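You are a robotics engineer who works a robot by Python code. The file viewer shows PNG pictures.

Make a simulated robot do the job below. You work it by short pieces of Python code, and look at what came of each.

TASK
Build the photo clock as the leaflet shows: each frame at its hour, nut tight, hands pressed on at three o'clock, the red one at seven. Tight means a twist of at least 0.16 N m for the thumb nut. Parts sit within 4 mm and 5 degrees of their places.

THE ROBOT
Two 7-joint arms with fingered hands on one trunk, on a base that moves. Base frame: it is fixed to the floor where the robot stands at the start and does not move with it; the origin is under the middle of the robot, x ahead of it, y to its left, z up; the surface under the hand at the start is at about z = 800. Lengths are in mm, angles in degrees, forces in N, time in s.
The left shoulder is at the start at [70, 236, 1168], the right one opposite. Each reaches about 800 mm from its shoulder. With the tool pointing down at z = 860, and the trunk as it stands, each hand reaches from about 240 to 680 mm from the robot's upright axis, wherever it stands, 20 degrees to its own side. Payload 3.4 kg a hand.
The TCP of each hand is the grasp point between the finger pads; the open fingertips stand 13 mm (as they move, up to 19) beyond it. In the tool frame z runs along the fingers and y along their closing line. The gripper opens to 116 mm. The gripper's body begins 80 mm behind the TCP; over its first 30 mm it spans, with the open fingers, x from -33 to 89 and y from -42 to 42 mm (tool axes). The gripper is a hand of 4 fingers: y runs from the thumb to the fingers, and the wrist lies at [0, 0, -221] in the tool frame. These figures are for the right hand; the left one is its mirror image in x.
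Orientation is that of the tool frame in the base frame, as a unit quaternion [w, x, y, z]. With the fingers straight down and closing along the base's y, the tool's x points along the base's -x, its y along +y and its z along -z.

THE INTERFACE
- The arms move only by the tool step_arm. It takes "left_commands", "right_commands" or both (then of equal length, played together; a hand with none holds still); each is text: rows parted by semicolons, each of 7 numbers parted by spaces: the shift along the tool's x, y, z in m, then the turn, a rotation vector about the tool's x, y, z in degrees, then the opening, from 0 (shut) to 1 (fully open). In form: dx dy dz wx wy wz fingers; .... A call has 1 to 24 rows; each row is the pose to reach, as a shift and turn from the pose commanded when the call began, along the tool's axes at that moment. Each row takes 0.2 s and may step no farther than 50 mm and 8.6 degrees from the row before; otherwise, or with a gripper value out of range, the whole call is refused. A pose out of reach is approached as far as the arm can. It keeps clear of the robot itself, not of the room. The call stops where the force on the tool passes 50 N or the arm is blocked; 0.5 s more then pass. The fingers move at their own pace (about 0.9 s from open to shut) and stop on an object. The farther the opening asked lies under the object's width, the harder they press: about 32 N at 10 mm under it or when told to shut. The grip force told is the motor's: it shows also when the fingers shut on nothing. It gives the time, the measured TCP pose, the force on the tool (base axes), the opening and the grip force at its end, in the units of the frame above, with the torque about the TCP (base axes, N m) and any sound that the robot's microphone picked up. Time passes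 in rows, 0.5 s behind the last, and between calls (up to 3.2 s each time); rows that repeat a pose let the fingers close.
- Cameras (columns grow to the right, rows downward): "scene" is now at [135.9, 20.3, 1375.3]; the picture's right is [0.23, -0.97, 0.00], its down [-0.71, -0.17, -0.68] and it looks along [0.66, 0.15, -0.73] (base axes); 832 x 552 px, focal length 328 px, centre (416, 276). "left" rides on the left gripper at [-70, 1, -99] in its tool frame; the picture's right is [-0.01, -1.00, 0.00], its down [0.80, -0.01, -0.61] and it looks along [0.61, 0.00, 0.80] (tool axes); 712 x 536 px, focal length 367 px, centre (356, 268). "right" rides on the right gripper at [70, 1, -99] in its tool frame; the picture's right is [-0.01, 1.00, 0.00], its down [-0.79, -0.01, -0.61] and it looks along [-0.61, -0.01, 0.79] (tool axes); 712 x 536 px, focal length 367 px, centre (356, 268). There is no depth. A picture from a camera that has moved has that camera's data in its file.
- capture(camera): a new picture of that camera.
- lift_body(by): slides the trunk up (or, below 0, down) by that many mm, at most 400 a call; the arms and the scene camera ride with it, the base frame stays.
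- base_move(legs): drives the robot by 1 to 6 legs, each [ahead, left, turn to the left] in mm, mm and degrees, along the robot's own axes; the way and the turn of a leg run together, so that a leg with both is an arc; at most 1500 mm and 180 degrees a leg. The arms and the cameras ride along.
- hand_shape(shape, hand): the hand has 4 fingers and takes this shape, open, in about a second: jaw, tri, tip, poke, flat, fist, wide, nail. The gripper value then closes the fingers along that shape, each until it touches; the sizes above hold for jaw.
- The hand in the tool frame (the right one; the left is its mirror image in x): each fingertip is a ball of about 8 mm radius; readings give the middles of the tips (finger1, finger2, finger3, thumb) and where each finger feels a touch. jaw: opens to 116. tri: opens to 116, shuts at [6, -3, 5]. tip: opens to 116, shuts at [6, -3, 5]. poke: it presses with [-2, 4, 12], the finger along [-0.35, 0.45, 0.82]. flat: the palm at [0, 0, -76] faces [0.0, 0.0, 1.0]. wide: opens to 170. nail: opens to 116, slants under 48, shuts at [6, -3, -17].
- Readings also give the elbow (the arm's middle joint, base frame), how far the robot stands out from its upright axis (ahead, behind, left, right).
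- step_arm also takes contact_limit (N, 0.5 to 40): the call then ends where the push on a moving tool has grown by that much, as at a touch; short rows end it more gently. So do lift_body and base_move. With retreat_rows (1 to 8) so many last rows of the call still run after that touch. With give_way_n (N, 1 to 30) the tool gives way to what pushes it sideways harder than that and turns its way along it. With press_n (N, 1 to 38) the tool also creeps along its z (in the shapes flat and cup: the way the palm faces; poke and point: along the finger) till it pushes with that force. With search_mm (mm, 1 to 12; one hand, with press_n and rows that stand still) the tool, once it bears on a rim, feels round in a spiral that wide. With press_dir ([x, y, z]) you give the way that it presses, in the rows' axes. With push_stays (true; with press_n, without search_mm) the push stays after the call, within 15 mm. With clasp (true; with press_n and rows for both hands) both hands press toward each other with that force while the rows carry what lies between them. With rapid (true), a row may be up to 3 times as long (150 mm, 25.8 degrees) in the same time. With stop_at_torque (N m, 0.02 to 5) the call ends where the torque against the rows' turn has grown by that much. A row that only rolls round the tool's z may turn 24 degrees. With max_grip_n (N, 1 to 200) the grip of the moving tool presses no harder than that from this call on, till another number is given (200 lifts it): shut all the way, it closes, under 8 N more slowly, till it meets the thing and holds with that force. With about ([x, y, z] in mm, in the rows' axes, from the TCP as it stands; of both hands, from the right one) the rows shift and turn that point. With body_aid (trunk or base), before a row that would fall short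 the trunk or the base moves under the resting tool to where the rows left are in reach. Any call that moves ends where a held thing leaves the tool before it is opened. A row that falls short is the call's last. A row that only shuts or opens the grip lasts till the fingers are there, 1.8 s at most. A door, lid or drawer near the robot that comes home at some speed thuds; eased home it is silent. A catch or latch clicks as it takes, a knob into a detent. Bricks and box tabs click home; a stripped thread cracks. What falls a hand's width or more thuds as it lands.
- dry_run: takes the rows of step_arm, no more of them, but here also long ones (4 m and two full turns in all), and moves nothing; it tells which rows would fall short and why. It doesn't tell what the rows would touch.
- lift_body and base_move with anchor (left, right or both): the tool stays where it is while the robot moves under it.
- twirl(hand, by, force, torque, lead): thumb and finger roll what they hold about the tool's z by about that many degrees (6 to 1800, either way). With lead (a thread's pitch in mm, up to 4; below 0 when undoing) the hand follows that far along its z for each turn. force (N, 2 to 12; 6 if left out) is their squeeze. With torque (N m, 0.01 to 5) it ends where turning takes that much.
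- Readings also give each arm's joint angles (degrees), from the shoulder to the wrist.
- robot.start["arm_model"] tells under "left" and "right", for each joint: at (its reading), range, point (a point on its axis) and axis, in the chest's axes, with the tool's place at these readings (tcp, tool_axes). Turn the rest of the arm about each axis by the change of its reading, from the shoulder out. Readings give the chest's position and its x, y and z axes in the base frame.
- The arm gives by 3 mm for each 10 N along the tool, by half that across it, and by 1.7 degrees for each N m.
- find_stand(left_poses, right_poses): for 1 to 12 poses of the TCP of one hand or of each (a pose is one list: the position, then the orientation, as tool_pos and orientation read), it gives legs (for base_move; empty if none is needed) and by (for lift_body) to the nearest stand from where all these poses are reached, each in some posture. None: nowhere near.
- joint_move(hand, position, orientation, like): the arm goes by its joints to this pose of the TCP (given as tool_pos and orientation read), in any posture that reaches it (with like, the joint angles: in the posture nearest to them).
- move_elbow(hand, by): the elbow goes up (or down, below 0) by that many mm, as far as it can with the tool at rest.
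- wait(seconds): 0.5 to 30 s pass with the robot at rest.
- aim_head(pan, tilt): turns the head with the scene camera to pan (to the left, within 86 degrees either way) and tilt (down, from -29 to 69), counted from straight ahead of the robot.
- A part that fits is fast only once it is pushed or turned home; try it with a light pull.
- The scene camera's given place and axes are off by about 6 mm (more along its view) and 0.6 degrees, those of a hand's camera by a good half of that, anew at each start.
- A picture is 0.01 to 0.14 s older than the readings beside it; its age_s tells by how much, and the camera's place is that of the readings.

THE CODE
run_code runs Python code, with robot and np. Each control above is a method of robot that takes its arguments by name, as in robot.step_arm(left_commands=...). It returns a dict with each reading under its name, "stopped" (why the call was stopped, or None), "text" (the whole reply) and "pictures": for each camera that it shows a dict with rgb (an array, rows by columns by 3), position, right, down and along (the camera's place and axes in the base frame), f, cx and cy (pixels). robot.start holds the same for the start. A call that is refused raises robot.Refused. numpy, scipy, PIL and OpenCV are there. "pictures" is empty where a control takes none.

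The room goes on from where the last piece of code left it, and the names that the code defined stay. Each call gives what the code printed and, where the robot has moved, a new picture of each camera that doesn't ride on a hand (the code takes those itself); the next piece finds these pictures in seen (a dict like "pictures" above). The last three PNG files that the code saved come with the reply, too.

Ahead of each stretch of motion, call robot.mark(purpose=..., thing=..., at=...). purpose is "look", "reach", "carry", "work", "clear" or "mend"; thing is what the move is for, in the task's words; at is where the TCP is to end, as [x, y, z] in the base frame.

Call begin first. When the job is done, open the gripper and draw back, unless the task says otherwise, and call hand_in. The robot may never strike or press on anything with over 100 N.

Request:
begin()

```text
The code runs in /workdir/runs/start0.
t: 0.0
left_tool_pos: [463.4, 277.0, 1063.4]
left_orientation: [0.0, 0.0, 1.0, -0.001]
left_contact_force: [0.5, 0.2, 0.1]
left_ft_torque: [-0.02, -0.01, 0.0]
left_gripper_width: 115.7
left_grasp_force: 0.1
left_shape: jaw
left_fingertips: [[-19.6, 66.2, 5.0], [18.2, 65.6, 4.3], [19.0, -66.2, 5.0], [-19.4, -66.3, 5.6]]
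left_joint angles: [81.4, 55.8, -58.0, 101.7, -89.9, 115.2, -45.4]
left_elbow: [242.0, 449.3, 1160.3]
right_tool_pos: [565.1, -75.6, 1131.5]
right_orientation: [-0.001, 0.0, 1.0, -0.001]
right_contact_force: [0.9, 0.3, 0.0]
right_ft_torque: [-0.02, 0.02, 0.01]
right_gripper_width: 115.7
right_grasp_force: 0.0
right_shape: jaw
right_fingertips: [[18.6, 66.4, 5.2], [-19.0, 66.3, 5.2], [-18.1, -66.5, 5.1], [19.0, -66.4, 5.5]]
right_joint angles: [102.5, 8.0, -72.0, 49.7, -93.2, 113.0, 133.0]
right_elbow: [340.4, -248.4, 1239.1]
trunk travel left (down, up): [-675.0, 265.0]
robot x, y, heading: [-0.1, 0.5, 0.0]
stands out: [615.0, 263.0, 524.0, 321.0]
chest position: [2.9, 0.4, 1167.8]
chest axes: [[1.0, 0.0, -0.0032], [0.0, 1.0, -0.0009], [0.0032, 0.0009, 1.0]]
head pan, tilt: [13.2, 47.0]
at 0 s; pictures: scene
```

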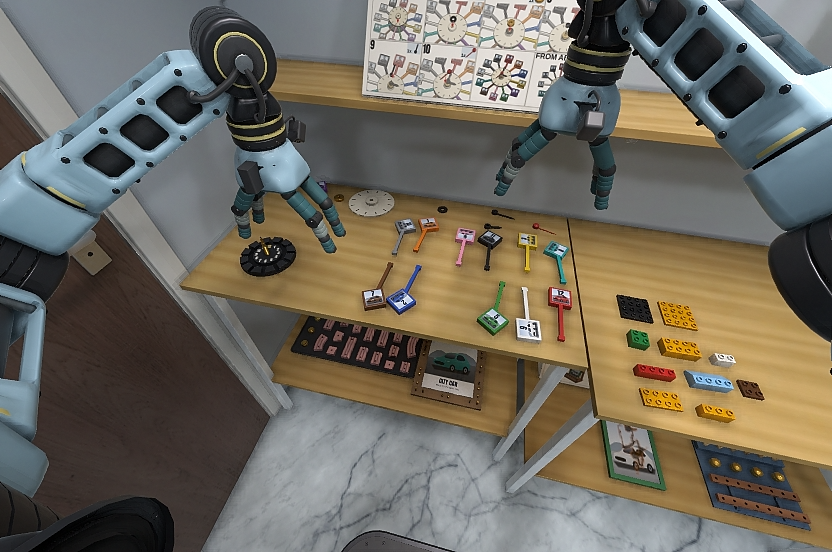

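```python
from PIL import Image
import json
print(robot.start.keys())
def save(p,name,scale=1,crop=None):
    im=Image.fromarray(p['rgb'] if isinstance(p,dict) else p)
    if crop: im=im.crop(crop)
    if scale!=1: im=im.resize((int(im.width*scale),int(im.height*scale)),Image.LANCZOS)
    im.save(name)
for c in ['scene','left','right']:
    r=robot.capture(camera=c)
    print(r.keys() if c=='scene' else '')
    p=r['pictures'][c]
    globals()['p_'+c]=p
    print(c,{k:v for k,v in p.items() if k!='rgb'})
save(p_scene,'s.png',2); save(p_left,'l.png',1.5); save(p_right,'r.png',1.5)
print(robot.start['arm_model'])
```

```text
dict_keys(['stopped', 'text', 't', 'left_tool_pos', 'left_orientation', 'left_contact_force', 'left_ft_torque', 'left_gripper_width', 'left_grasp_force', 'left_shape', 'left_fingertips', 'left_joint angles', 'left_elbow', 'right_tool_pos', 'right_orientation', 'right_contact_force', 'right_ft_torque', 'right_gripper_width', 'right_grasp_force', 'right_shape', 'right_fingertips', 'right_joint angles', 'right_elbow', 'trunk travel left (down, up)', 'robot x, y, heading', 'stands out', 'chest position', 'chest axes', 'head pan, tilt', 'pictures', 'arm_model'])
dict_keys(['stopped', 'text', 'taken', 'pictures'])
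scene {'position': array([ 135.9,   20.3, 1375.3]), 'right': array([ 2.279e-01, -9.737e-01,  2.000e-04]), 'down': array([-0.7141, -0.1672, -0.6798]), 'along': array([ 0.6619,  0.1548, -0.7334]), 'f': 327.8, 'cx': 416.0, 'cy': 276.0, 'age_s': 0.037}

left {'position': array([ 534. ,  278.7, 1161.8]), 'right': array([ 0.0094, -1.    ,  0.0016]), 'down': array([-0.7941, -0.0065,  0.6078]), 'along': array([-0.6077, -0.0069, -0.7942]), 'f': 367.3, 'cx': 356.0, 'cy': 268.0, 'age_s': 0.029}

right {'position': array([ 495. ,  -76.6, 1230.5]), 'right': array([ 0.0098,  1.    , -0.0016]), 'down': array([ 0.7966, -0.0069,  0.6045]), 'along': array([ 0.6045, -0.0073, -0.7966]), 'f': 367.3, 'cx': 356.0, 'cy': 268.0, 'age_s': 0.048}
{'left': {'at': [81.35, 55.81, -57.97, 101.74, -89.94, 115.21, -45.44], 'range': [[-66.0, 170.0], [-23.0, 147.0], [-147.0, 147.0], [2.0, 144.0], [-164.0, 164.0], [-115.0, 115.0], [-172.0, 172.0]], 'point': [[66.2, 168.1, 0.5], [66.2, 235.0, 0.5], [111.8, 302.9, -6.2], [240.4, 447.6, -9.8], [322.9, 406.3, 32.0], [455.4, 275.2, 120.5], [455.7, 275.3, 65.5]], 'axis': [[0.0, -1.0, -0.0009], [0.1471, -0.0009, 0.9891], [-0.5559, -0.8272, 0.0819], [0.3092, -0.2972, -0.9034], [-0.6424, 0.6351, -0.4288], [0.7015, 0.7126, 0.0045], [-0.0055, -0.0009, 1.0]], 'slides': [False, False, False, False, False, False, False], 'tcp': [456.7, 275.4, -100.9], 'tool_axes': [[-1.0, -0.0001, -0.0055], [-0.0001, 1.0, 0.0009], [0.0055, 0.0009, -1.0]]}, 'right': {'at': [102.55, 8.03, -71.98, 49.68, -93.21, 112.95, 133.01], 'range': [[-66.0, 170.0], [-23.0, 147.0], [-147.0, 147.0], [2.0, 144.0], [-164.0, 164.0], [-115.0, 115.0], [-172.0, 172.0]], 'point': [[66.2, -170.3, 0.1], [66.2, -237.2, 0.1], [145.5, -248.7, 18.0], [332.1, -248.4, 69.3], [417.3, -208.0, 106.1], [556.0, -78.6, 187.5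], [556.3, -78.5, 132.5]], 'axis': [[0.0, -1.0, -0.0009], [0.2204, 0.0009, -0.9754], [0.9659, -0.1398, 0.2181], [-0.2517, -0.3071, 0.9178], [0.6717, 0.6273, 0.3941], [-0.6816, 0.7318, -0.003], [0.0054, 0.0009, -1.0]], 'slides': [False, False, False, False, False, False, False], 'tcp': [557.2, -78.4, -33.9], 'tool_axes': [[-1.0, 0.0008, -0.0054], [0.0008, 1.0, 0.0009], [0.0054, 0.0009, -1.0]]}}
at 0 s; pictures: s.png, l.png, r.png
```

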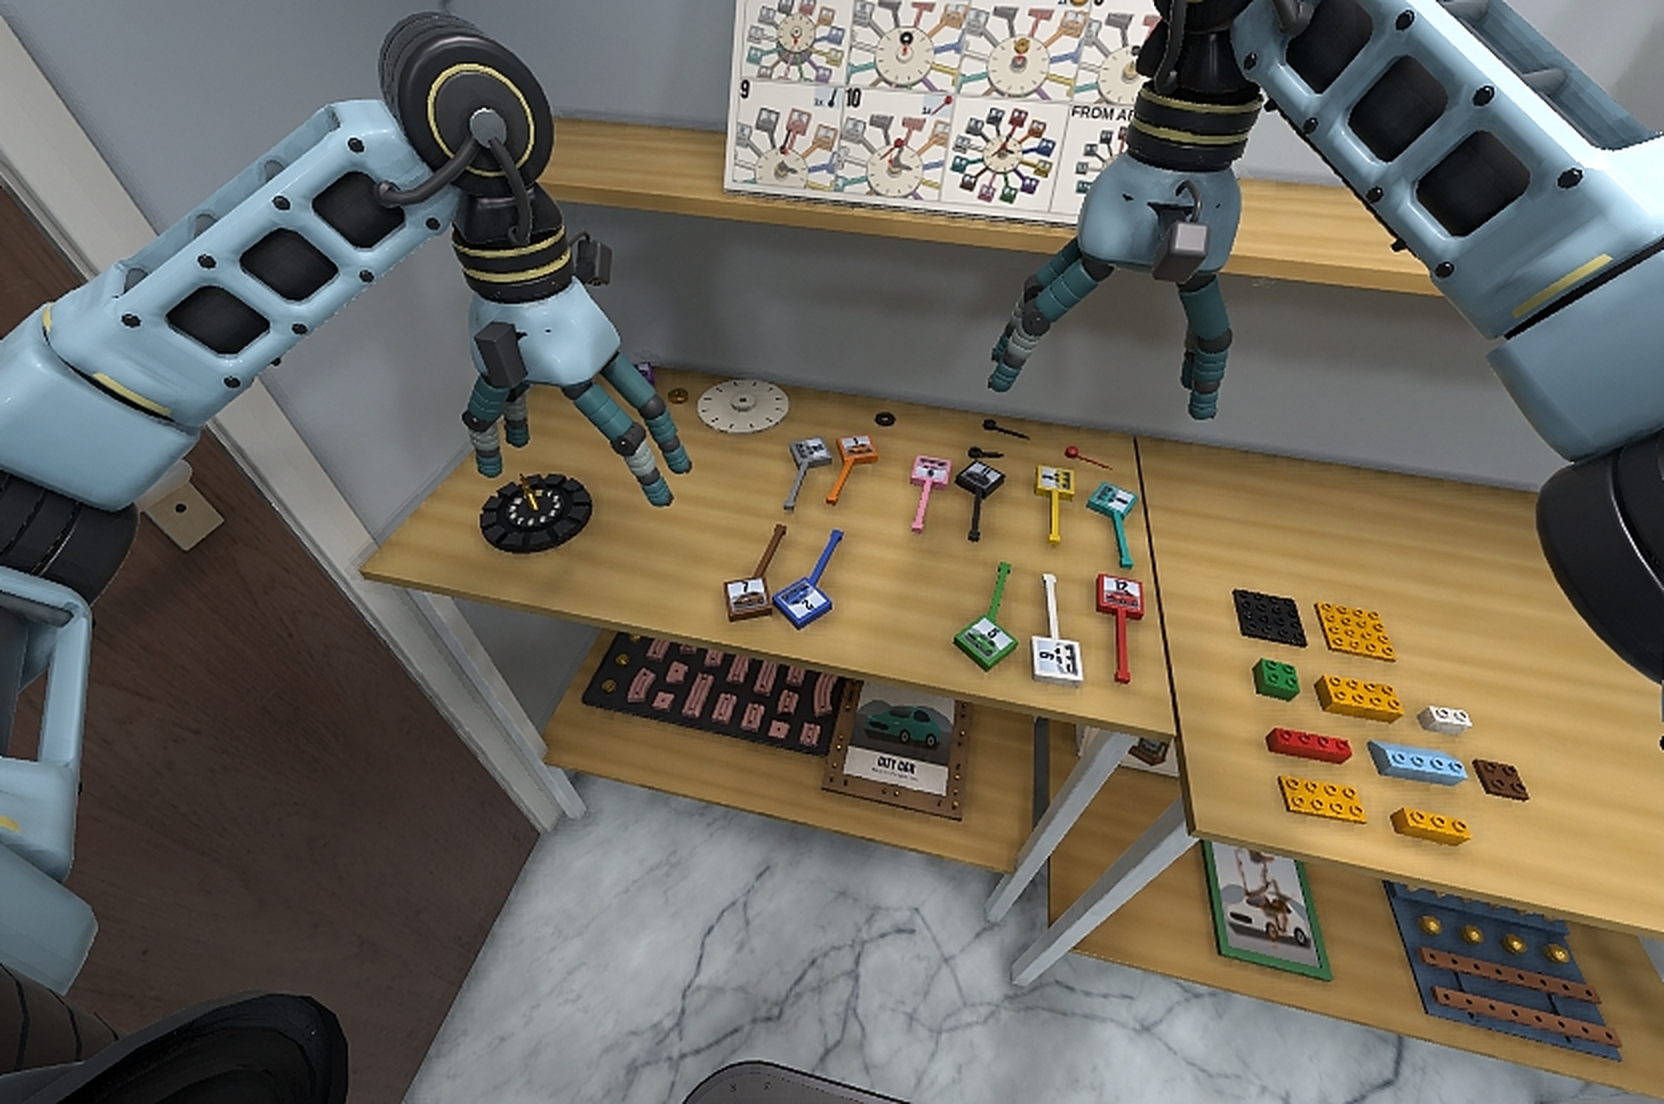

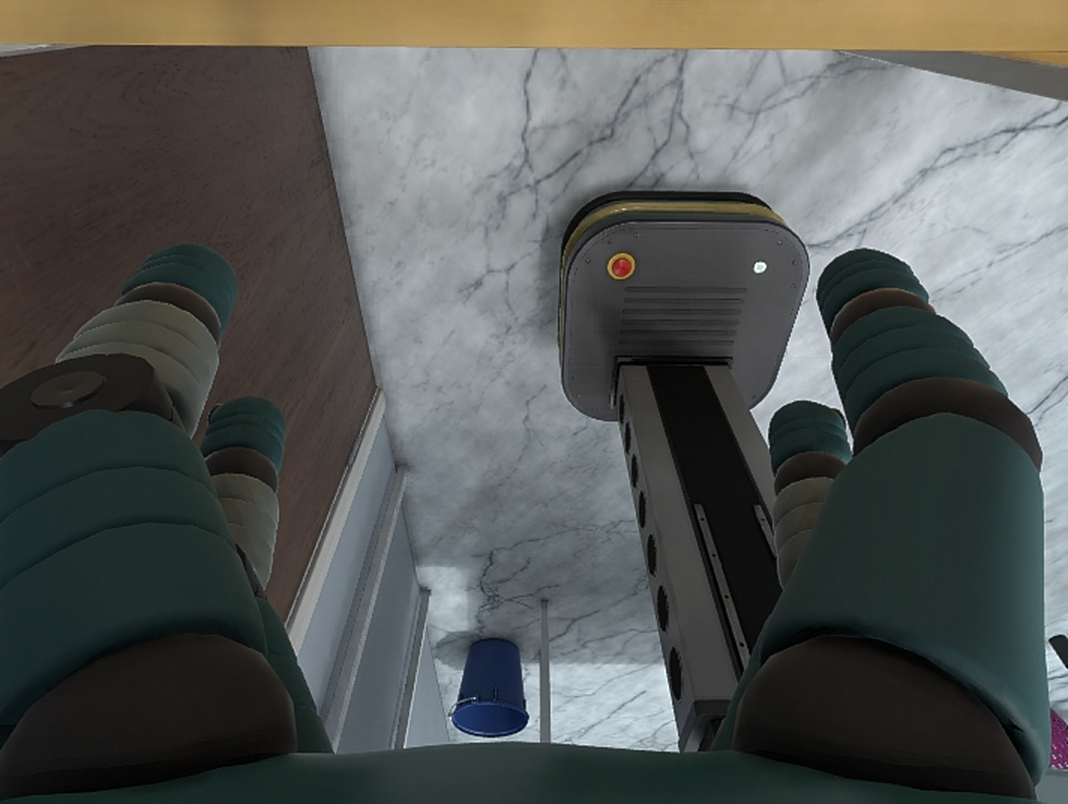

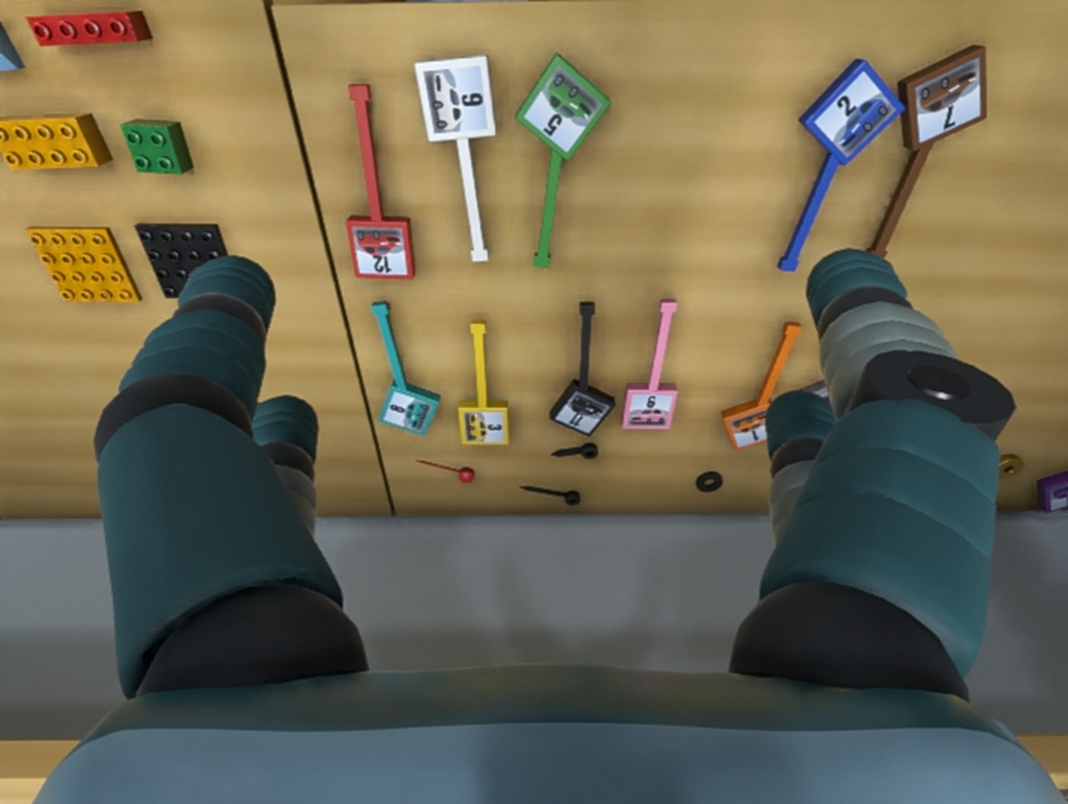

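```python
robot.mark(purpose="look",thing="leaflet",at=[565.1,-75.6,1131.5])
r=robot.aim_head(pan=5,tilt=12)
print(r['text'])
p=robot.capture(camera='scene')['pictures']['scene']; p_leaf=p
save(p,'s.png',2)
```

```text
t: 1.4
left_tool_pos: [463.9, 276.8, 1063.6]
left_orientation: [0.0, 0.0, 1.0, -0.001]
left_contact_force: [-0.2, 0.1, -0.1]
left_ft_torque: [0.03, 0.02, 0.0]
left_gripper_width: 115.7
left_grasp_force: 0.0
left_shape: jaw
left_fingertips: [[-19.6, 66.2, 5.0], [18.2, 65.6, 4.3], [19.0, -66.2, 5.0], [-19.4, -66.3, 5.6]]
left_joint angles: [81.4, 55.7, -58.0, 101.5, -89.9, 115.3, -45.5]
left_elbow: [245.0, 448.4, 1156.8]
right_tool_pos: [565.1, -75.7, 1131.1]
right_orientation: [-0.001, 0.0, 1.0, -0.001]
right_contact_force: [-0.2, -0.6, -0.5]
right_ft_torque: [-0.02, 0.03, 0.02]
right_gripper_width: 115.7
right_grasp_force: 0.0
right_shape: jaw
right_fingertips: [[18.6, 66.4, 5.2], [-19.0, 66.3, 5.2], [-18.1, -66.5, 5.1], [19.0, -66.4, 5.5]]
right_joint angles: [102.5, 8.0, -72.0, 49.7, -93.2, 113.0, 133.0]
right_elbow: [340.4, -248.4, 1239.1]
trunk travel left (down, up): [-675.0, 265.0]
robot x, y, heading: [-0.1, 0.5, 0.0]
stands out: [615.0, 263.0, 524.0, 321.0]
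chest position: [2.9, 0.4, 1167.8]
chest axes: [[1.0, 0.0, -0.0033], [0.0, 1.0, -0.001], [0.0033, 0.001, 1.0]]
head pan, tilt: [5.0, 12.0]
at 1 s; pictures: scene, s.png
```

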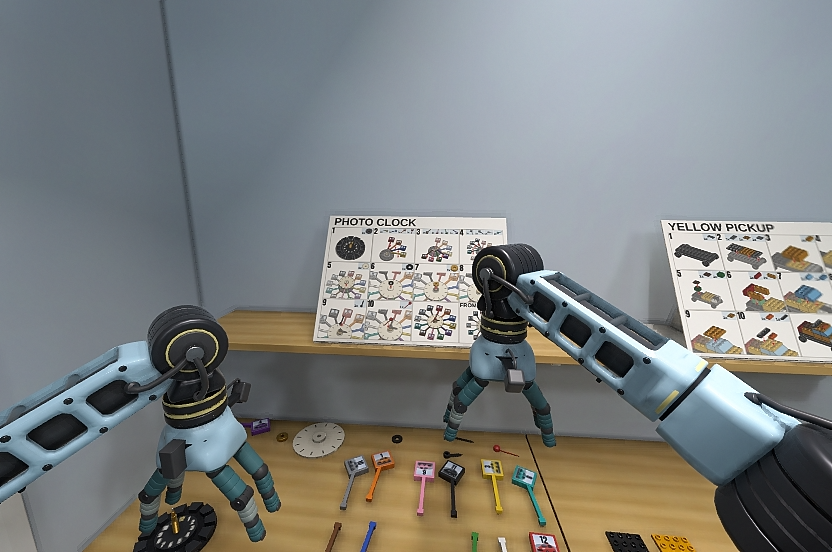

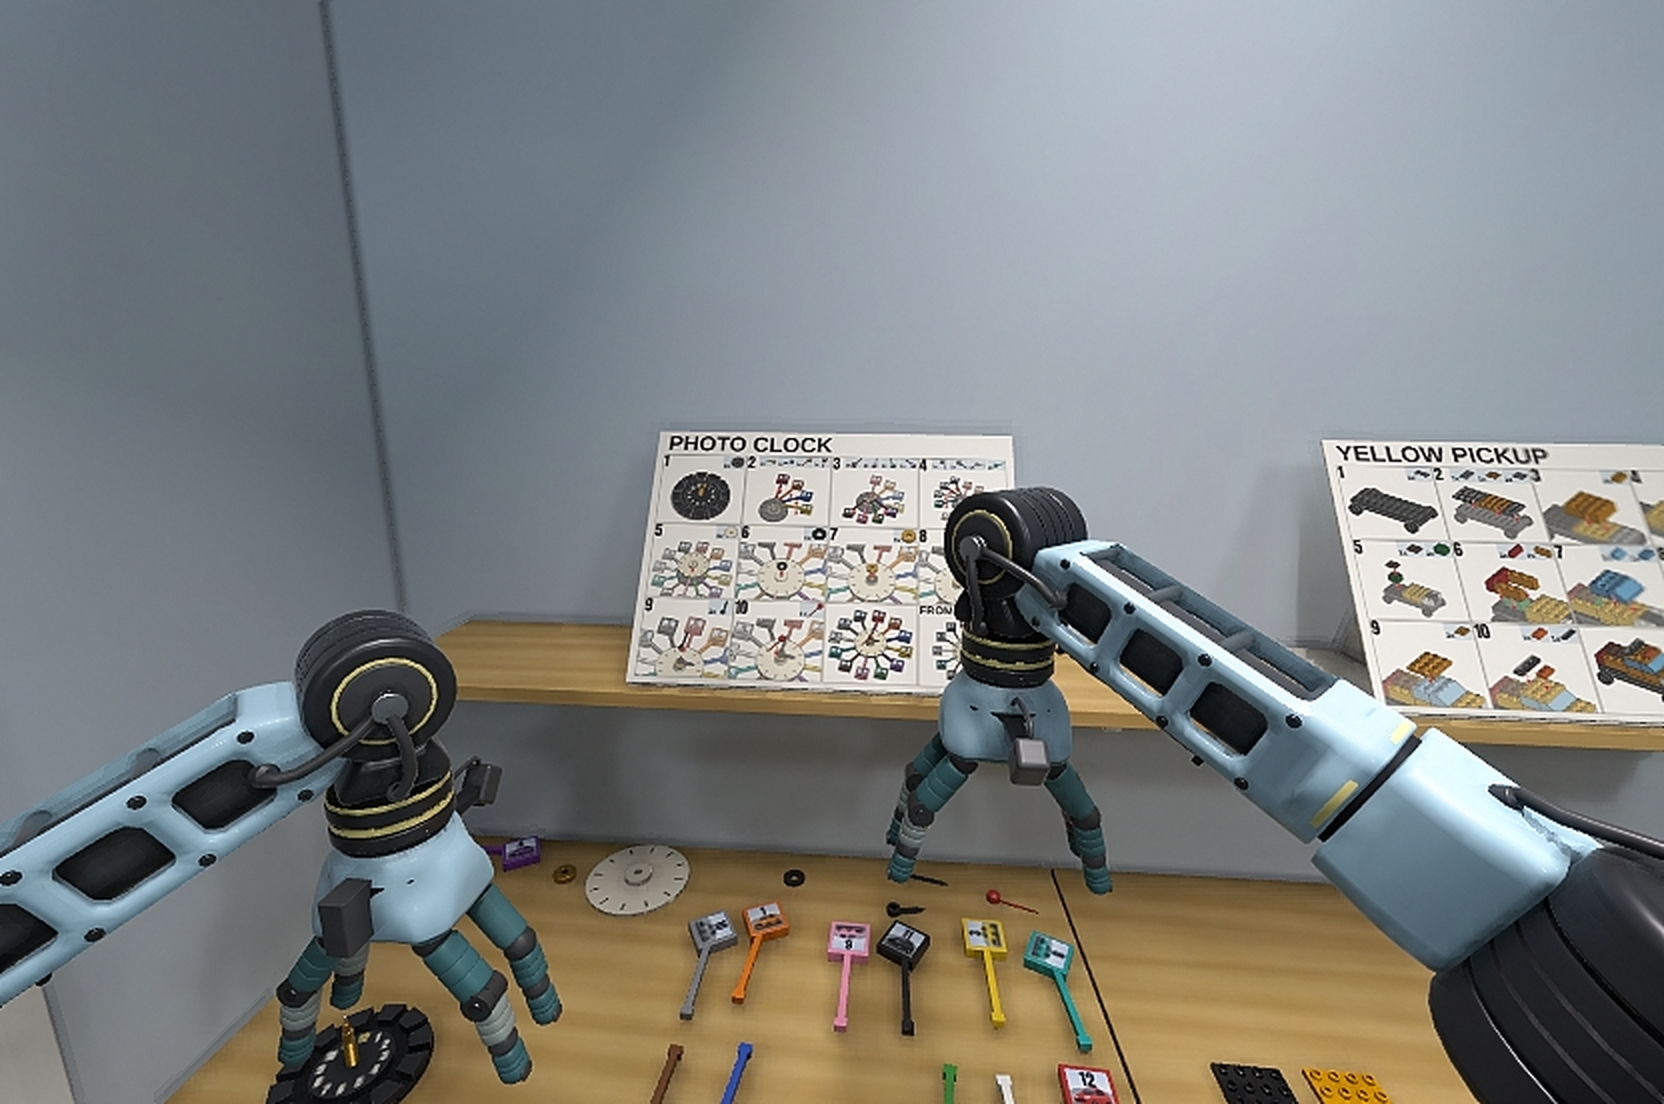

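```python
save(p_leaf,'a.png',7,(305,205,525,355))
save(p_scene,'b.png',6,(355,0,585,115))
save(p_scene,'c.png',8,(220,170,420,290))
```

```text
at 1 s; pictures: a.png, b.png, c.png
```

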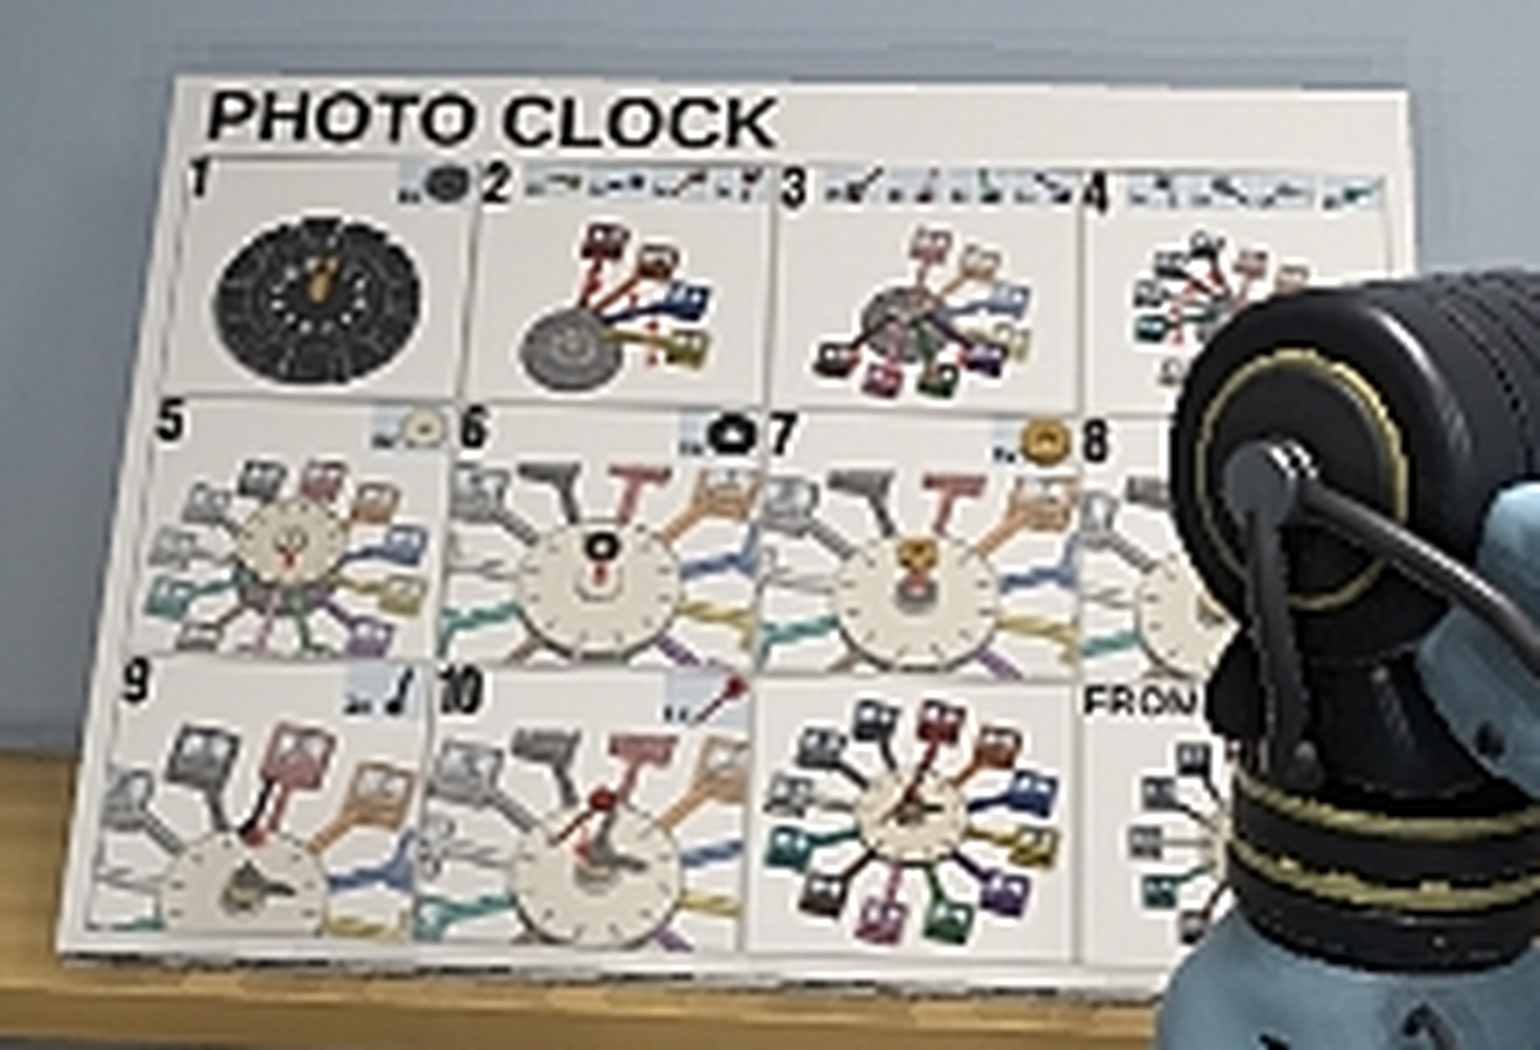

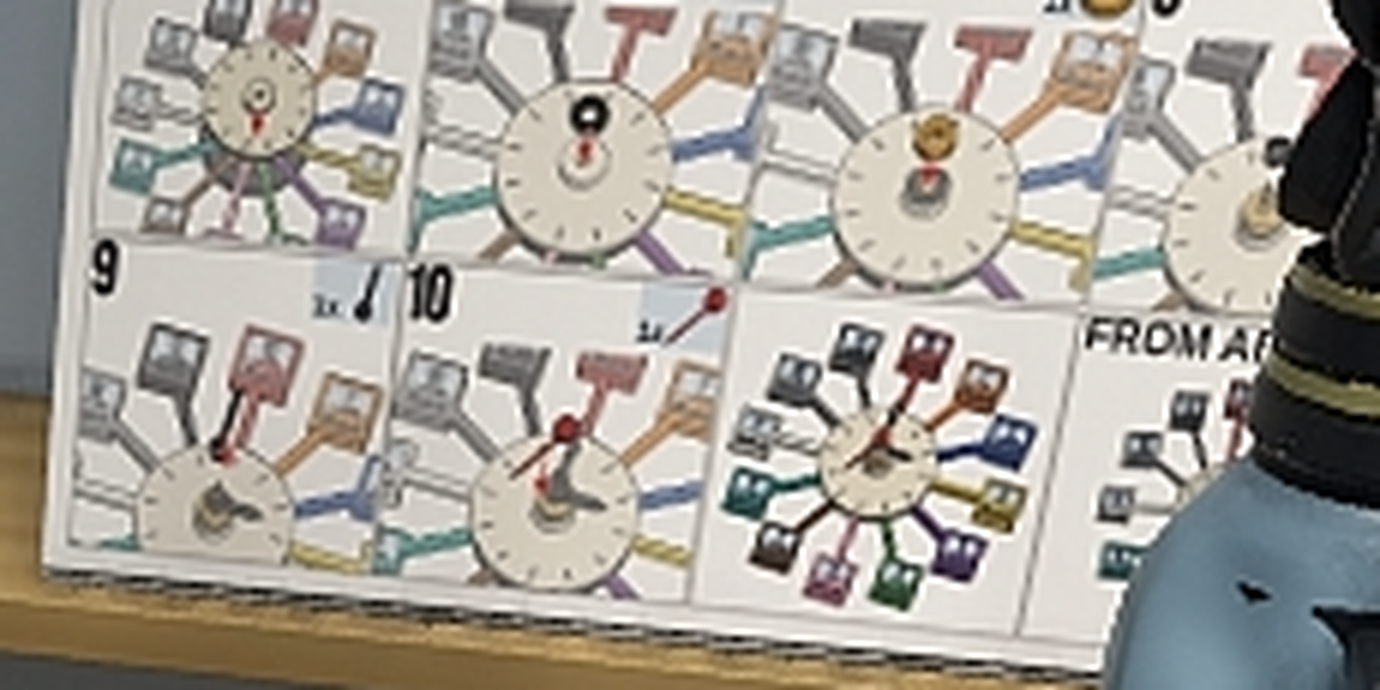

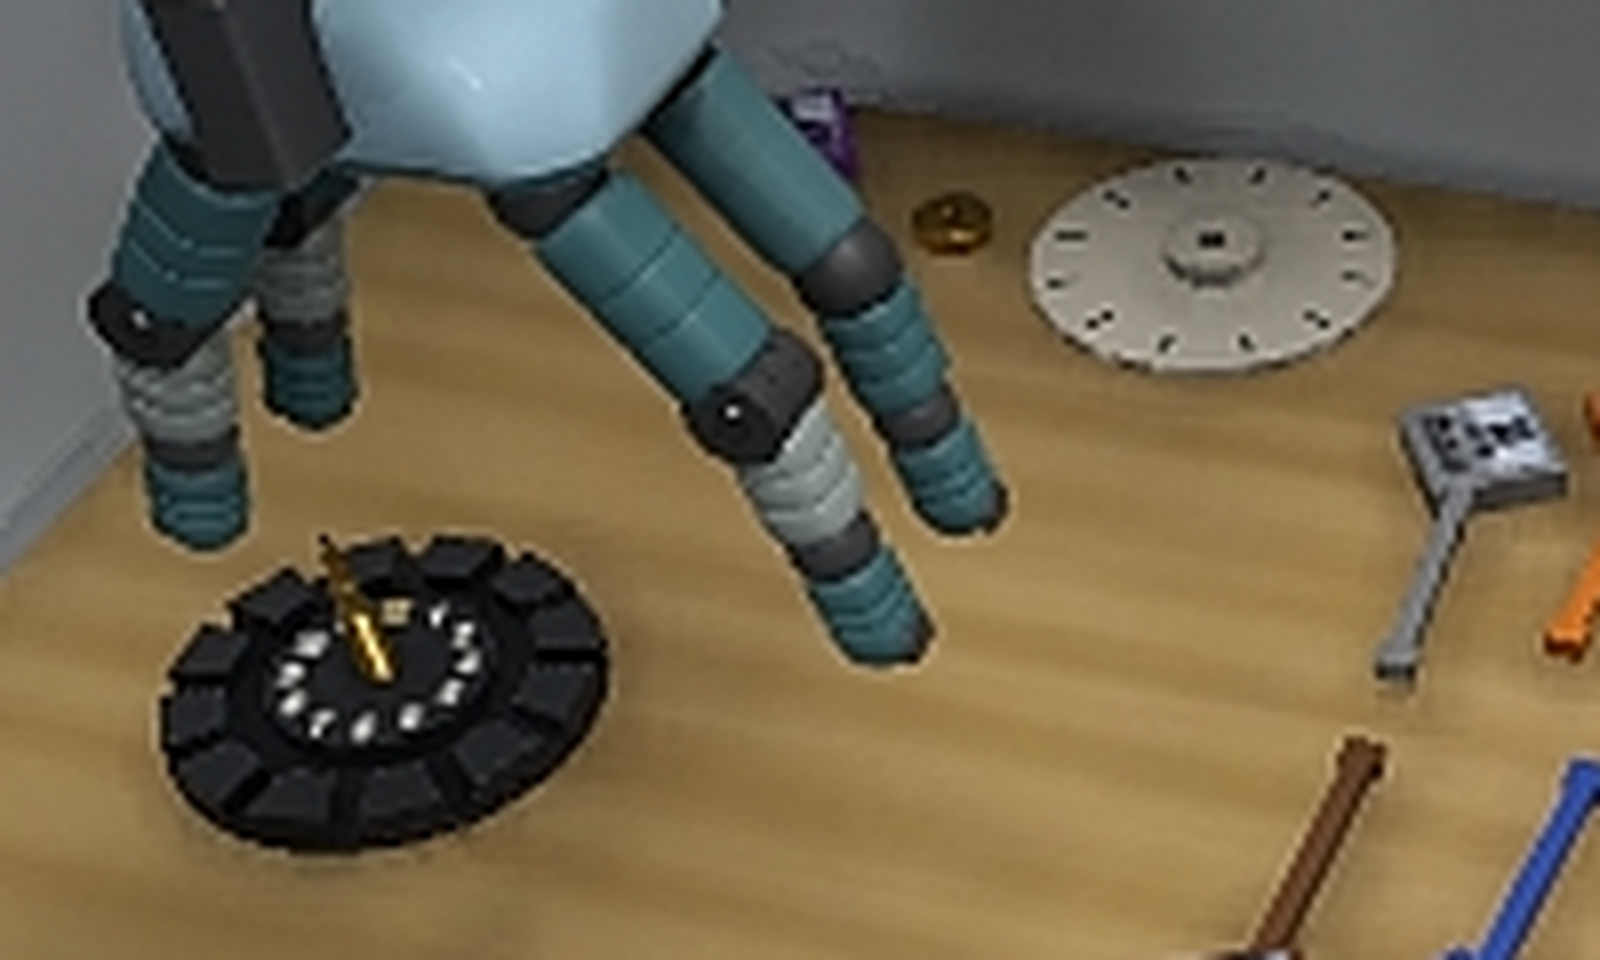

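```python
np.set_printoptions(precision=1,suppress=True,linewidth=150)
def ray(p,u,v):
    d=np.array(p['along'])+np.array(p['right'])*(u-p['cx'])/p['f']+np.array(p['down'])*(v-p['cy'])/p['f']
    return np.array(p['position'],float),d/np.linalg.norm(d)
def bp(p,u,v,z):
    o,d=ray(p,u,v); return o+d*(z-o[2])/d[2]
def proj(p,X):
    d=np.asarray(X,float)-p['position']; z=d@p['along']
    return np.stack([p['cx']+p['f']*(d@p['right'])/z,p['cy']+p['f']*(d@p['down'])/z],-1)
def tri(*obs):
    A=np.zeros((3,3));b=np.zeros(3)
    for p,u,v in obs:
        o,d=ray(p,u,v);M=np.eye(3)-np.outer(d,d);A+=M;b+=M@o
    X=np.linalg.solve(A,b)
    return X,[float(np.linalg.norm(proj(p,X)-[u,v])) for p,u,v in obs]
# pairs scene(2x) , right (1.5x)
pairs={'red end':((1122,678),(359,91)),'white end':((1049,578),(479,255)),'green end':((1004,567),(542,260)),'blue end':((837,534),(788,264)),
 'teal end':((1127,563),(380,308)),'yellow end':((1055,539),(478,328)),'black end':((974,537),(587,308)),'pink end':((917,527),(668,305)),'washer':((885,419),(708,481)),'nut':((679,395),(1010,464)),'redhand':((1072,453),(466,474))}
for k,(a,b) in pairs.items():
    print(k,tri((p_scene,a[0]/2,a[1]/2),(p_right,b[0]/1.5,b[1]/1.5)))
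for k,a in {'hub':(536,512),'dial':(743,406),'tableFL':(362,571),'tableFR':(1174,733),'tableBR':(1136,437),'back left':(640,365),'t2 FL':(1192,832)}.items():
    print(k,bp(p_scene,a[0]/2,a[1]/2,800))
print('purple',bp(p_leaf,520/2,852/2,805))
# shelf front edge: right cam top edge & scene
for u,v in [(20,742),(1050,738)]: print(ray(p_right,u/1.5,v/1.5))
for u,v in [(560,181),(1400,270),(560,203),(1400,293)]: print(ray(p_scene,u/2,v/2))
```

```text
red end (array([ 553. , -191.6,  799.7]), [3.4578756938899398, 6.459962948038673])
white end (array([ 672.9, -118. ,  798.1]), [2.8512460550114946, 5.112452067439339])
green end (array([679.3, -66.5, 795.7]), [2.7569840705449455, 5.0445636703882615])
blue end (array([687.2, 139.1, 793.2]), [2.3124132029764914, 4.635259640704062])
teal end (array([ 718.3, -207.2,  799.6]), [2.7981494111402365, 4.7386713491917964])
yellow end (array([ 743.6, -125. ,  793.4]), [2.371003298967308, 4.100235988973033])
black end (array([728.5, -27.3, 787.6]), [2.172375427229137, 3.950584671628248])
pink end (array([725.4,  44.3, 790.6]), [2.2769091870917233, 4.3005187141313685])
washer (array([971.7, 128.8, 767. ]), [1.7158410358988074, 3.0861983170393055])
nut (array([925. , 446.5, 791.1]), [1.9840900460019715, 4.088984884802268])
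redhand (array([ 947.9, -154.2,  773.4]), [2.3463949092208636, 3.745449277593034])
hub [636.8 522.9 800. ]
dial [916.7 340.8 800. ]
tableFL [500.8 668.  800. ]
tableFR [ 500.5 -229.1  800. ]
tableBR [ 972.4 -230.2  800. ]
back left [987.7 540.3 800. ]
t2 FL [ 406.8 -233.3  800. ]
purple [949.6 534.3 805. ]
(array([ 495. ,  -76.6, 1230.5]), array([ 0.7, -0.6, -0.3]))
(array([ 495. ,  -76.6, 1230.5]), array([ 0.7,  0.6, -0.3]))
(array([ 135.9,   20.3, 1375.3]), array([ 0.8,  0.5, -0.3]))
(array([ 135.9,   20.3, 1375.3]), array([ 0.8, -0.4, -0.3]))
(array([ 135.9,   20.3, 1375.3]), array([ 0.8,  0.5, -0.3]))
(array([ 135.9,   20.3, 1375.3]), array([ 0.8, -0.5, -0.3]))
at 1 s; pictures: none, as the robot has not moved
```

```python
np.set_printoptions(precision=3,suppress=True,linewidth=150)
def xz(p,u,v):
    o,d=ray(p,u,v); return o[[0,2]],d[[0,2]]
def inter(a,b):
    t=np.linalg.solve(np.c_[a[1],-b[1]],b[0]-a[0]); return a[0]+a[1]*t[0]
print('lower edge',inter(xz(p_right,20/1.5,742/1.5),xz(p_scene,560/2,203/2)),inter(xz(p_right,1050/1.5,738/1.5),xz(p_scene,1400/2,293/2)))
print('upper edge',inter(xz(p_right,20/1.5,779/1.5),xz(p_scene,560/2,181/2)))
for z in [1050,1080,1100,1120]:
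    print(z,bp(p_scene,560/2,181/2,z),bp(p_scene,560/2,203/2,z),bp(p_leaf,472/2,620/2,z),bp(p_leaf,436/2,641/2,z))
print('floor', bp(p_scene,545/2,832/2,0), bp(p_scene,402/2,1100/2,0),bp(p_left,378/1.5,390/1.5,0),bp(p_left,308/1.5,48/1.5,0))
for uv in [(560,210),(570,380),(620,412),(808,250),(600,193),(745,193),(560,300)]: print(uv,bp(p_left,uv[0]/1.5,uv[1]/1.5,250))
print(bp(p_left,500/1.5,47/1.5,780))
save(p_right,'a.png',4,(200,0,560,360))
save(p_scene,'b.png',5,(340,190,600,360))
```

```text
lower edge [1511.768  835.691] [ 411.191 1263.234]
upper edge [1141.362 1014.301]
1050 [1041.932  629.692 1050.   ] [ 965.334  587.37  1050.   ] [1258.324  780.042 1050.   ] [1144.967  770.084 1050.   ]
1080 [ 958.375  573.492 1080.   ] [ 888.842  535.074 1080.   ] [1171.716  719.694 1080.   ] [1067.242  710.516 1080.   ]
1100 [ 902.671  536.026 1100.   ] [ 837.847  500.209 1100.   ] [1113.977  679.462 1100.   ] [1015.426  670.804 1100.   ]
1120 [ 846.966  498.559 1120.   ] [ 786.852  465.345 1120.   ] [1056.238  639.23  1120.   ] [ 963.609  631.093 1120.   ]
floor [481.327 704.904   0.   ] [ 46.652 710.908   0.   ] [-318.867  676.165    0.   ] [434.69 678.07   0.  ]
(560, 210) [234.409 231.724 250.   ]
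(570, 380) [-107.068  198.5    250.   ]
(620, 412) [-188.815   88.737  250.   ]
(808, 250) [ 169.747 -197.963  250.   ]
(600, 193) [262.272 168.146 250.   ]
(745, 193) [264.363 -66.209 250.   ]
(560, 300) [ 71.145 225.512 250.   ]
[502.898 297.694 780.   ]
at 1 s; pictures: a.png, b.png
```

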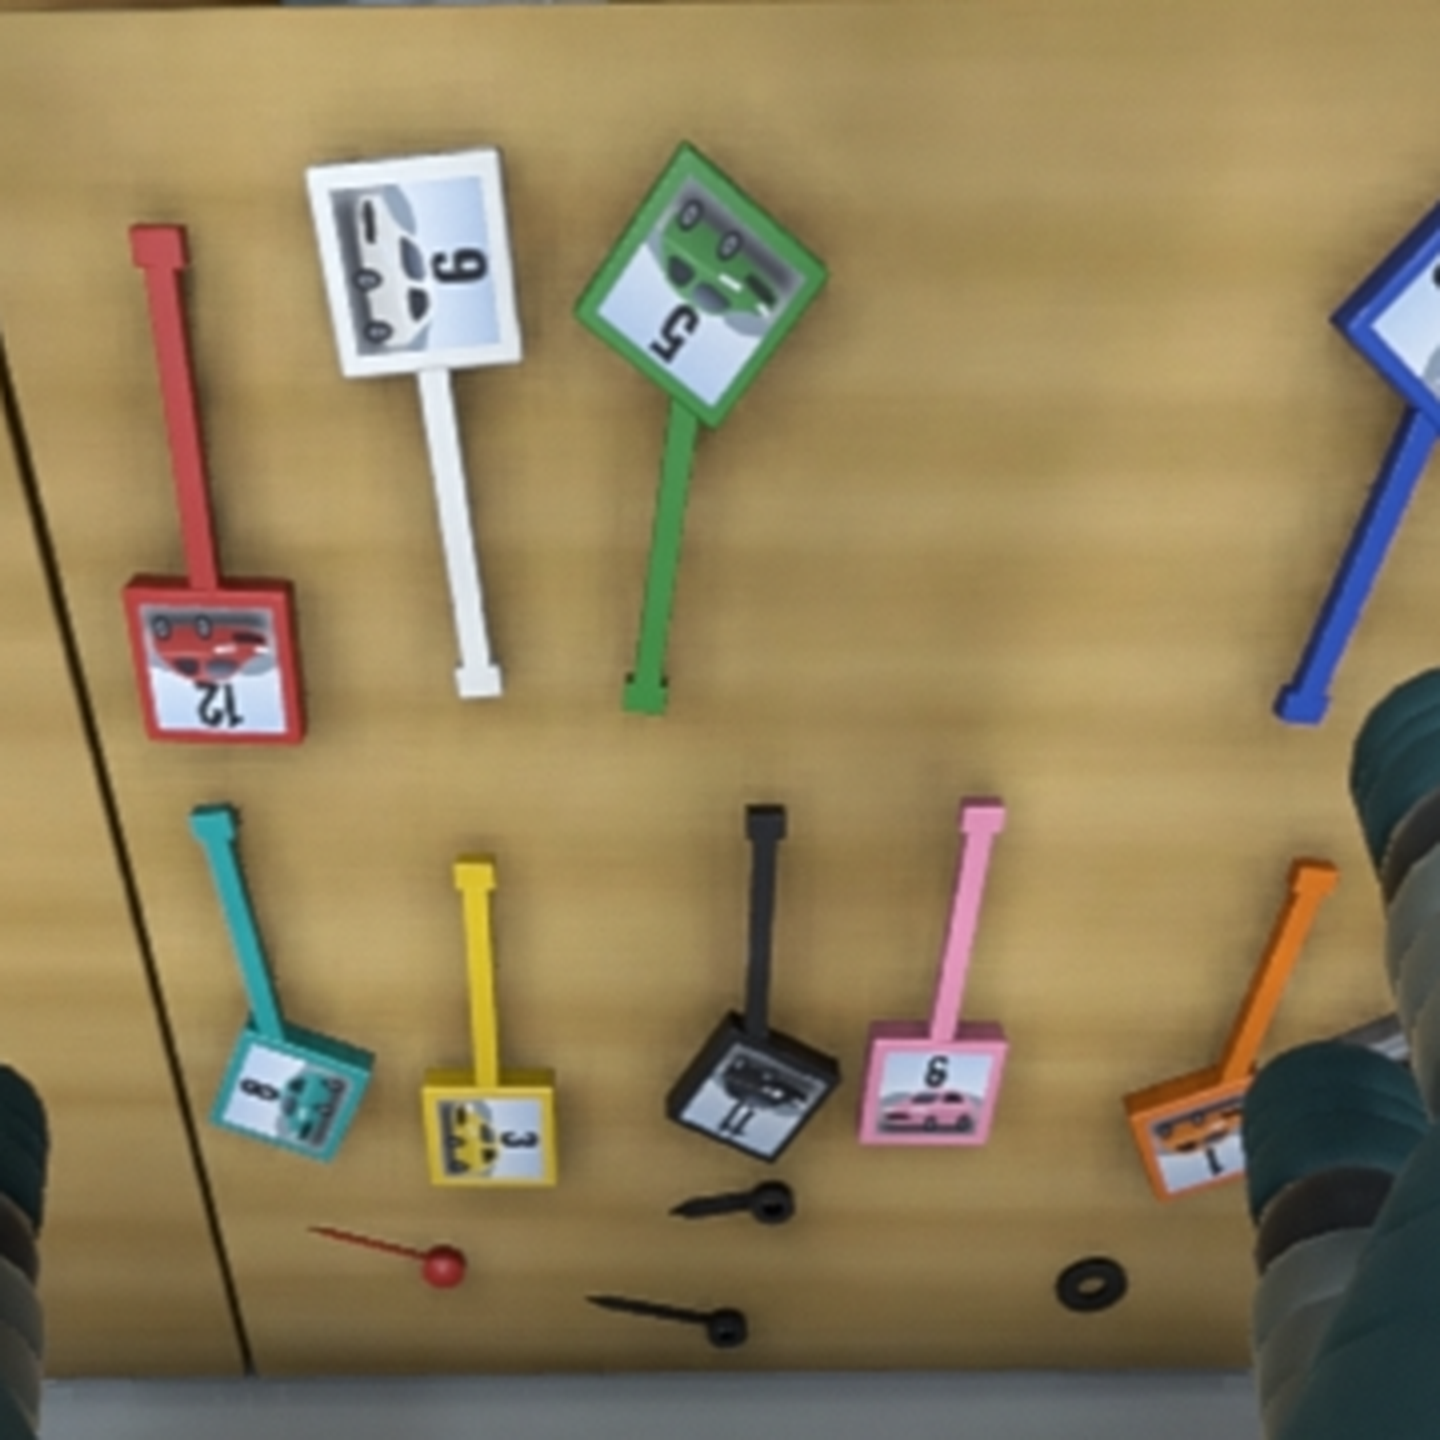

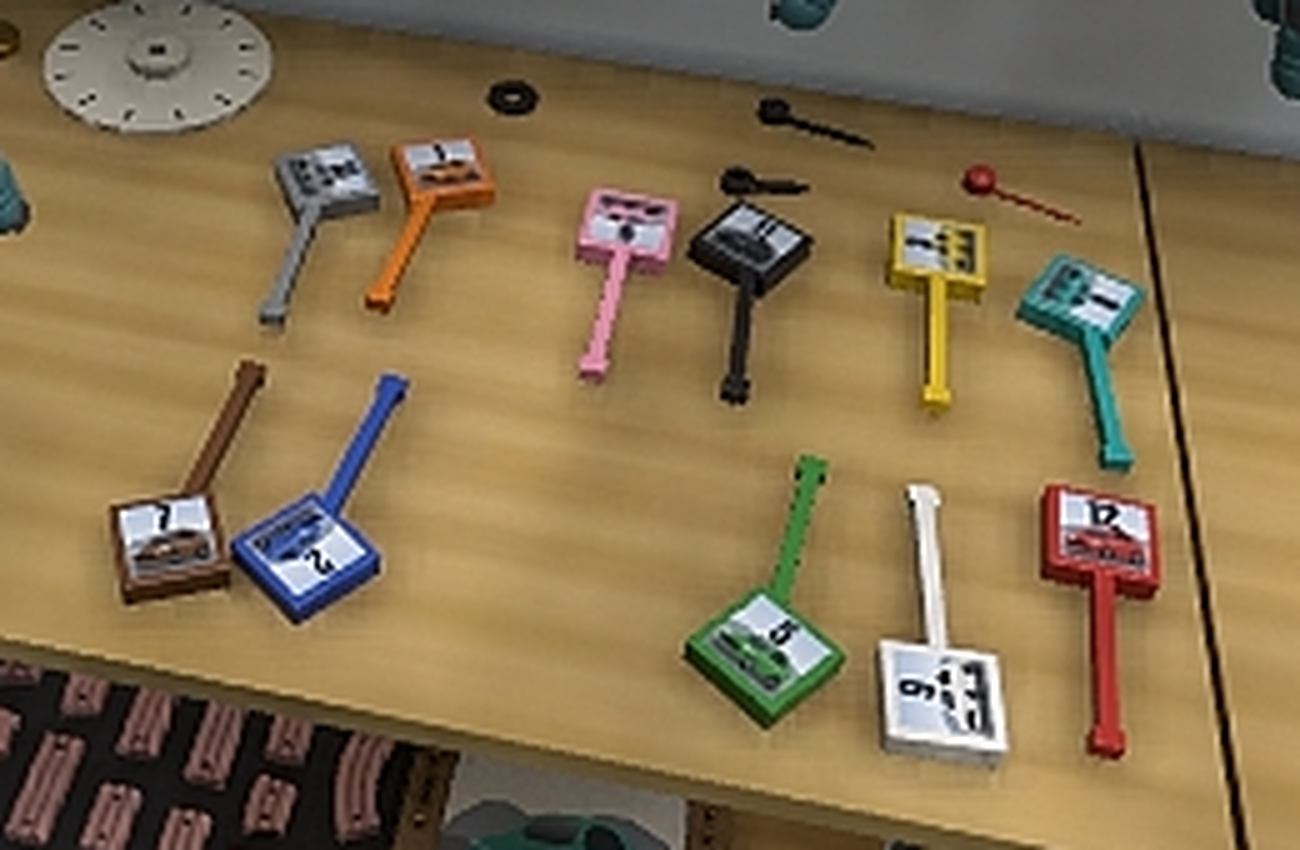

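```python
np.set_printoptions(precision=1,suppress=True,linewidth=150)
print(p_leaf['position'],p_scene['position'])
for uv in [(400,610),(325,0)]:
    o,d=ray(p_leaf,uv[0]/2,uv[1]/2)
    for y in [680,700,720,760]: print(uv,o+d*(y-o[1])/d[1])
print('leaflet BL',tri((p_leaf,305+58/7,205+950/7),(p_scene,355+44/6,566/6)))
print('leaflet 10',tri((p_leaf,305+460/7,205+692/7),(p_scene,355+428/6,295/6)))
print('leaflet F',tri((p_leaf,305+1090/7,205+700/7),(p_scene,355+1095/6,333/6)))
print('washer',tri((p_leaf,794/2,878/2),(p_scene,885/2,419/2)))
# hub rim points
pts=[(162,720),(240,600),(370,540),(470,537),(560,570),(608,650),(575,740),(480,810),(340,835),(200,795)]
for z in [805,815]:
    P=np.array([bp(p_scene,220+a/8,170+b/8,z)[:2] for a,b in pts])
    A=np.c_[2*P,np.ones(len(P))];s=np.linalg.lstsq(A,(P**2).sum(1),rcond=None)[0];print(z,s[:2],np.sqrt(s[2]+s[:2]@s[:2]))
print('shaft base',bp(p_scene,220+382/8,170+678/8,812),'mark',bp(p_scene,220+397/8,170+610/8,812))
R=lambda a,b,z=810:bp(p_right,200+a/4,b/4,z)
for k,v in {'red':[(132,228),(185,228),(187,263),(190,588),(216,588),(123,590),(292,592),(303,742),(148,741)],'white':[(307,170),(497,150),(521,360),(344,377),(420,372),(447,370),(457,666),(500,666),(502,695),(459,697)]}.items():
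    for a in v: print(k,a,R(*a))
save(p_right,'a.png',8,(0,470,160,536))
```

```text
[ 153.2   10.  1432.8] [ 135.9   20.3 1375.3]
(400, 610) [ 966.4  680.  1162.6]
(400, 610) [ 990.7  700.  1154.5]
(400, 610) [1014.9  720.  1146.4]
(400, 610) [1063.5  760.  1130.3]
(325, 0) [ 986.6  680.  1902.6]
(325, 0) [1011.4  700.  1916.7]
(325, 0) [1036.3  720.  1930.7]
(325, 0) [1086.1  760.  1958.7]
leaflet BL (array([ 791. ,  284.4, 1147. ]), [1.3375477137653862, 1.5048370795372839])
leaflet 10 (array([ 849. ,  170.1, 1214.9]), [1.2694577496590589, 1.5559776892651331])
leaflet F (array([ 869.6,  -32.4, 1211.2]), [1.534332340615149, 1.8878464694617492])
washer (array([956.5, 131.8, 783.7]), [0.7430210671860651, 0.7118578780475636])
805 [636.9 518.9] 68.89317208017319
815 [628.1 510.2] 67.68515573649522
shaft base [630.3 515.4 812. ] mark [659.9 527.4 812. ]
red (132, 228) [ 547.8 -201.   810. ]
red (185, 228) [ 547.9 -187.7  810. ]
red (187, 263) [ 555.7 -188.7  810. ]
red (190, 588) [ 638.3 -203.5  810. ]
red (216, 588) [ 638.4 -196.   810. ]
red (123, 590) [ 638.7 -222.9  810. ]
red (292, 592) [ 639.7 -174.4  810. ]
red (303, 742) [ 686.  -177.8  810. ]
red (148, 741) [ 685.3 -225.3  810. ]
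white (307, 170) [ 535.8 -155.4  810. ]
white (497, 150) [ 532.1 -108.6  810. ]
white (521, 360) [ 579.1 -105.2  810. ]
white (344, 377) [ 582.7 -152.2  810. ]
white (420, 372) [ 581.7 -132.   810. ]
white (447, 370) [ 581.3 -124.8  810. ]
white (457, 666) [ 662.3 -128.6  810. ]
white (500, 666) [ 662.4 -115.8  810. ]
white (502, 695) [ 671.4 -115.7  810. ]
white (459, 697) [ 672.  -128.7  810. ]
at 1 s; pictures: a.png
```

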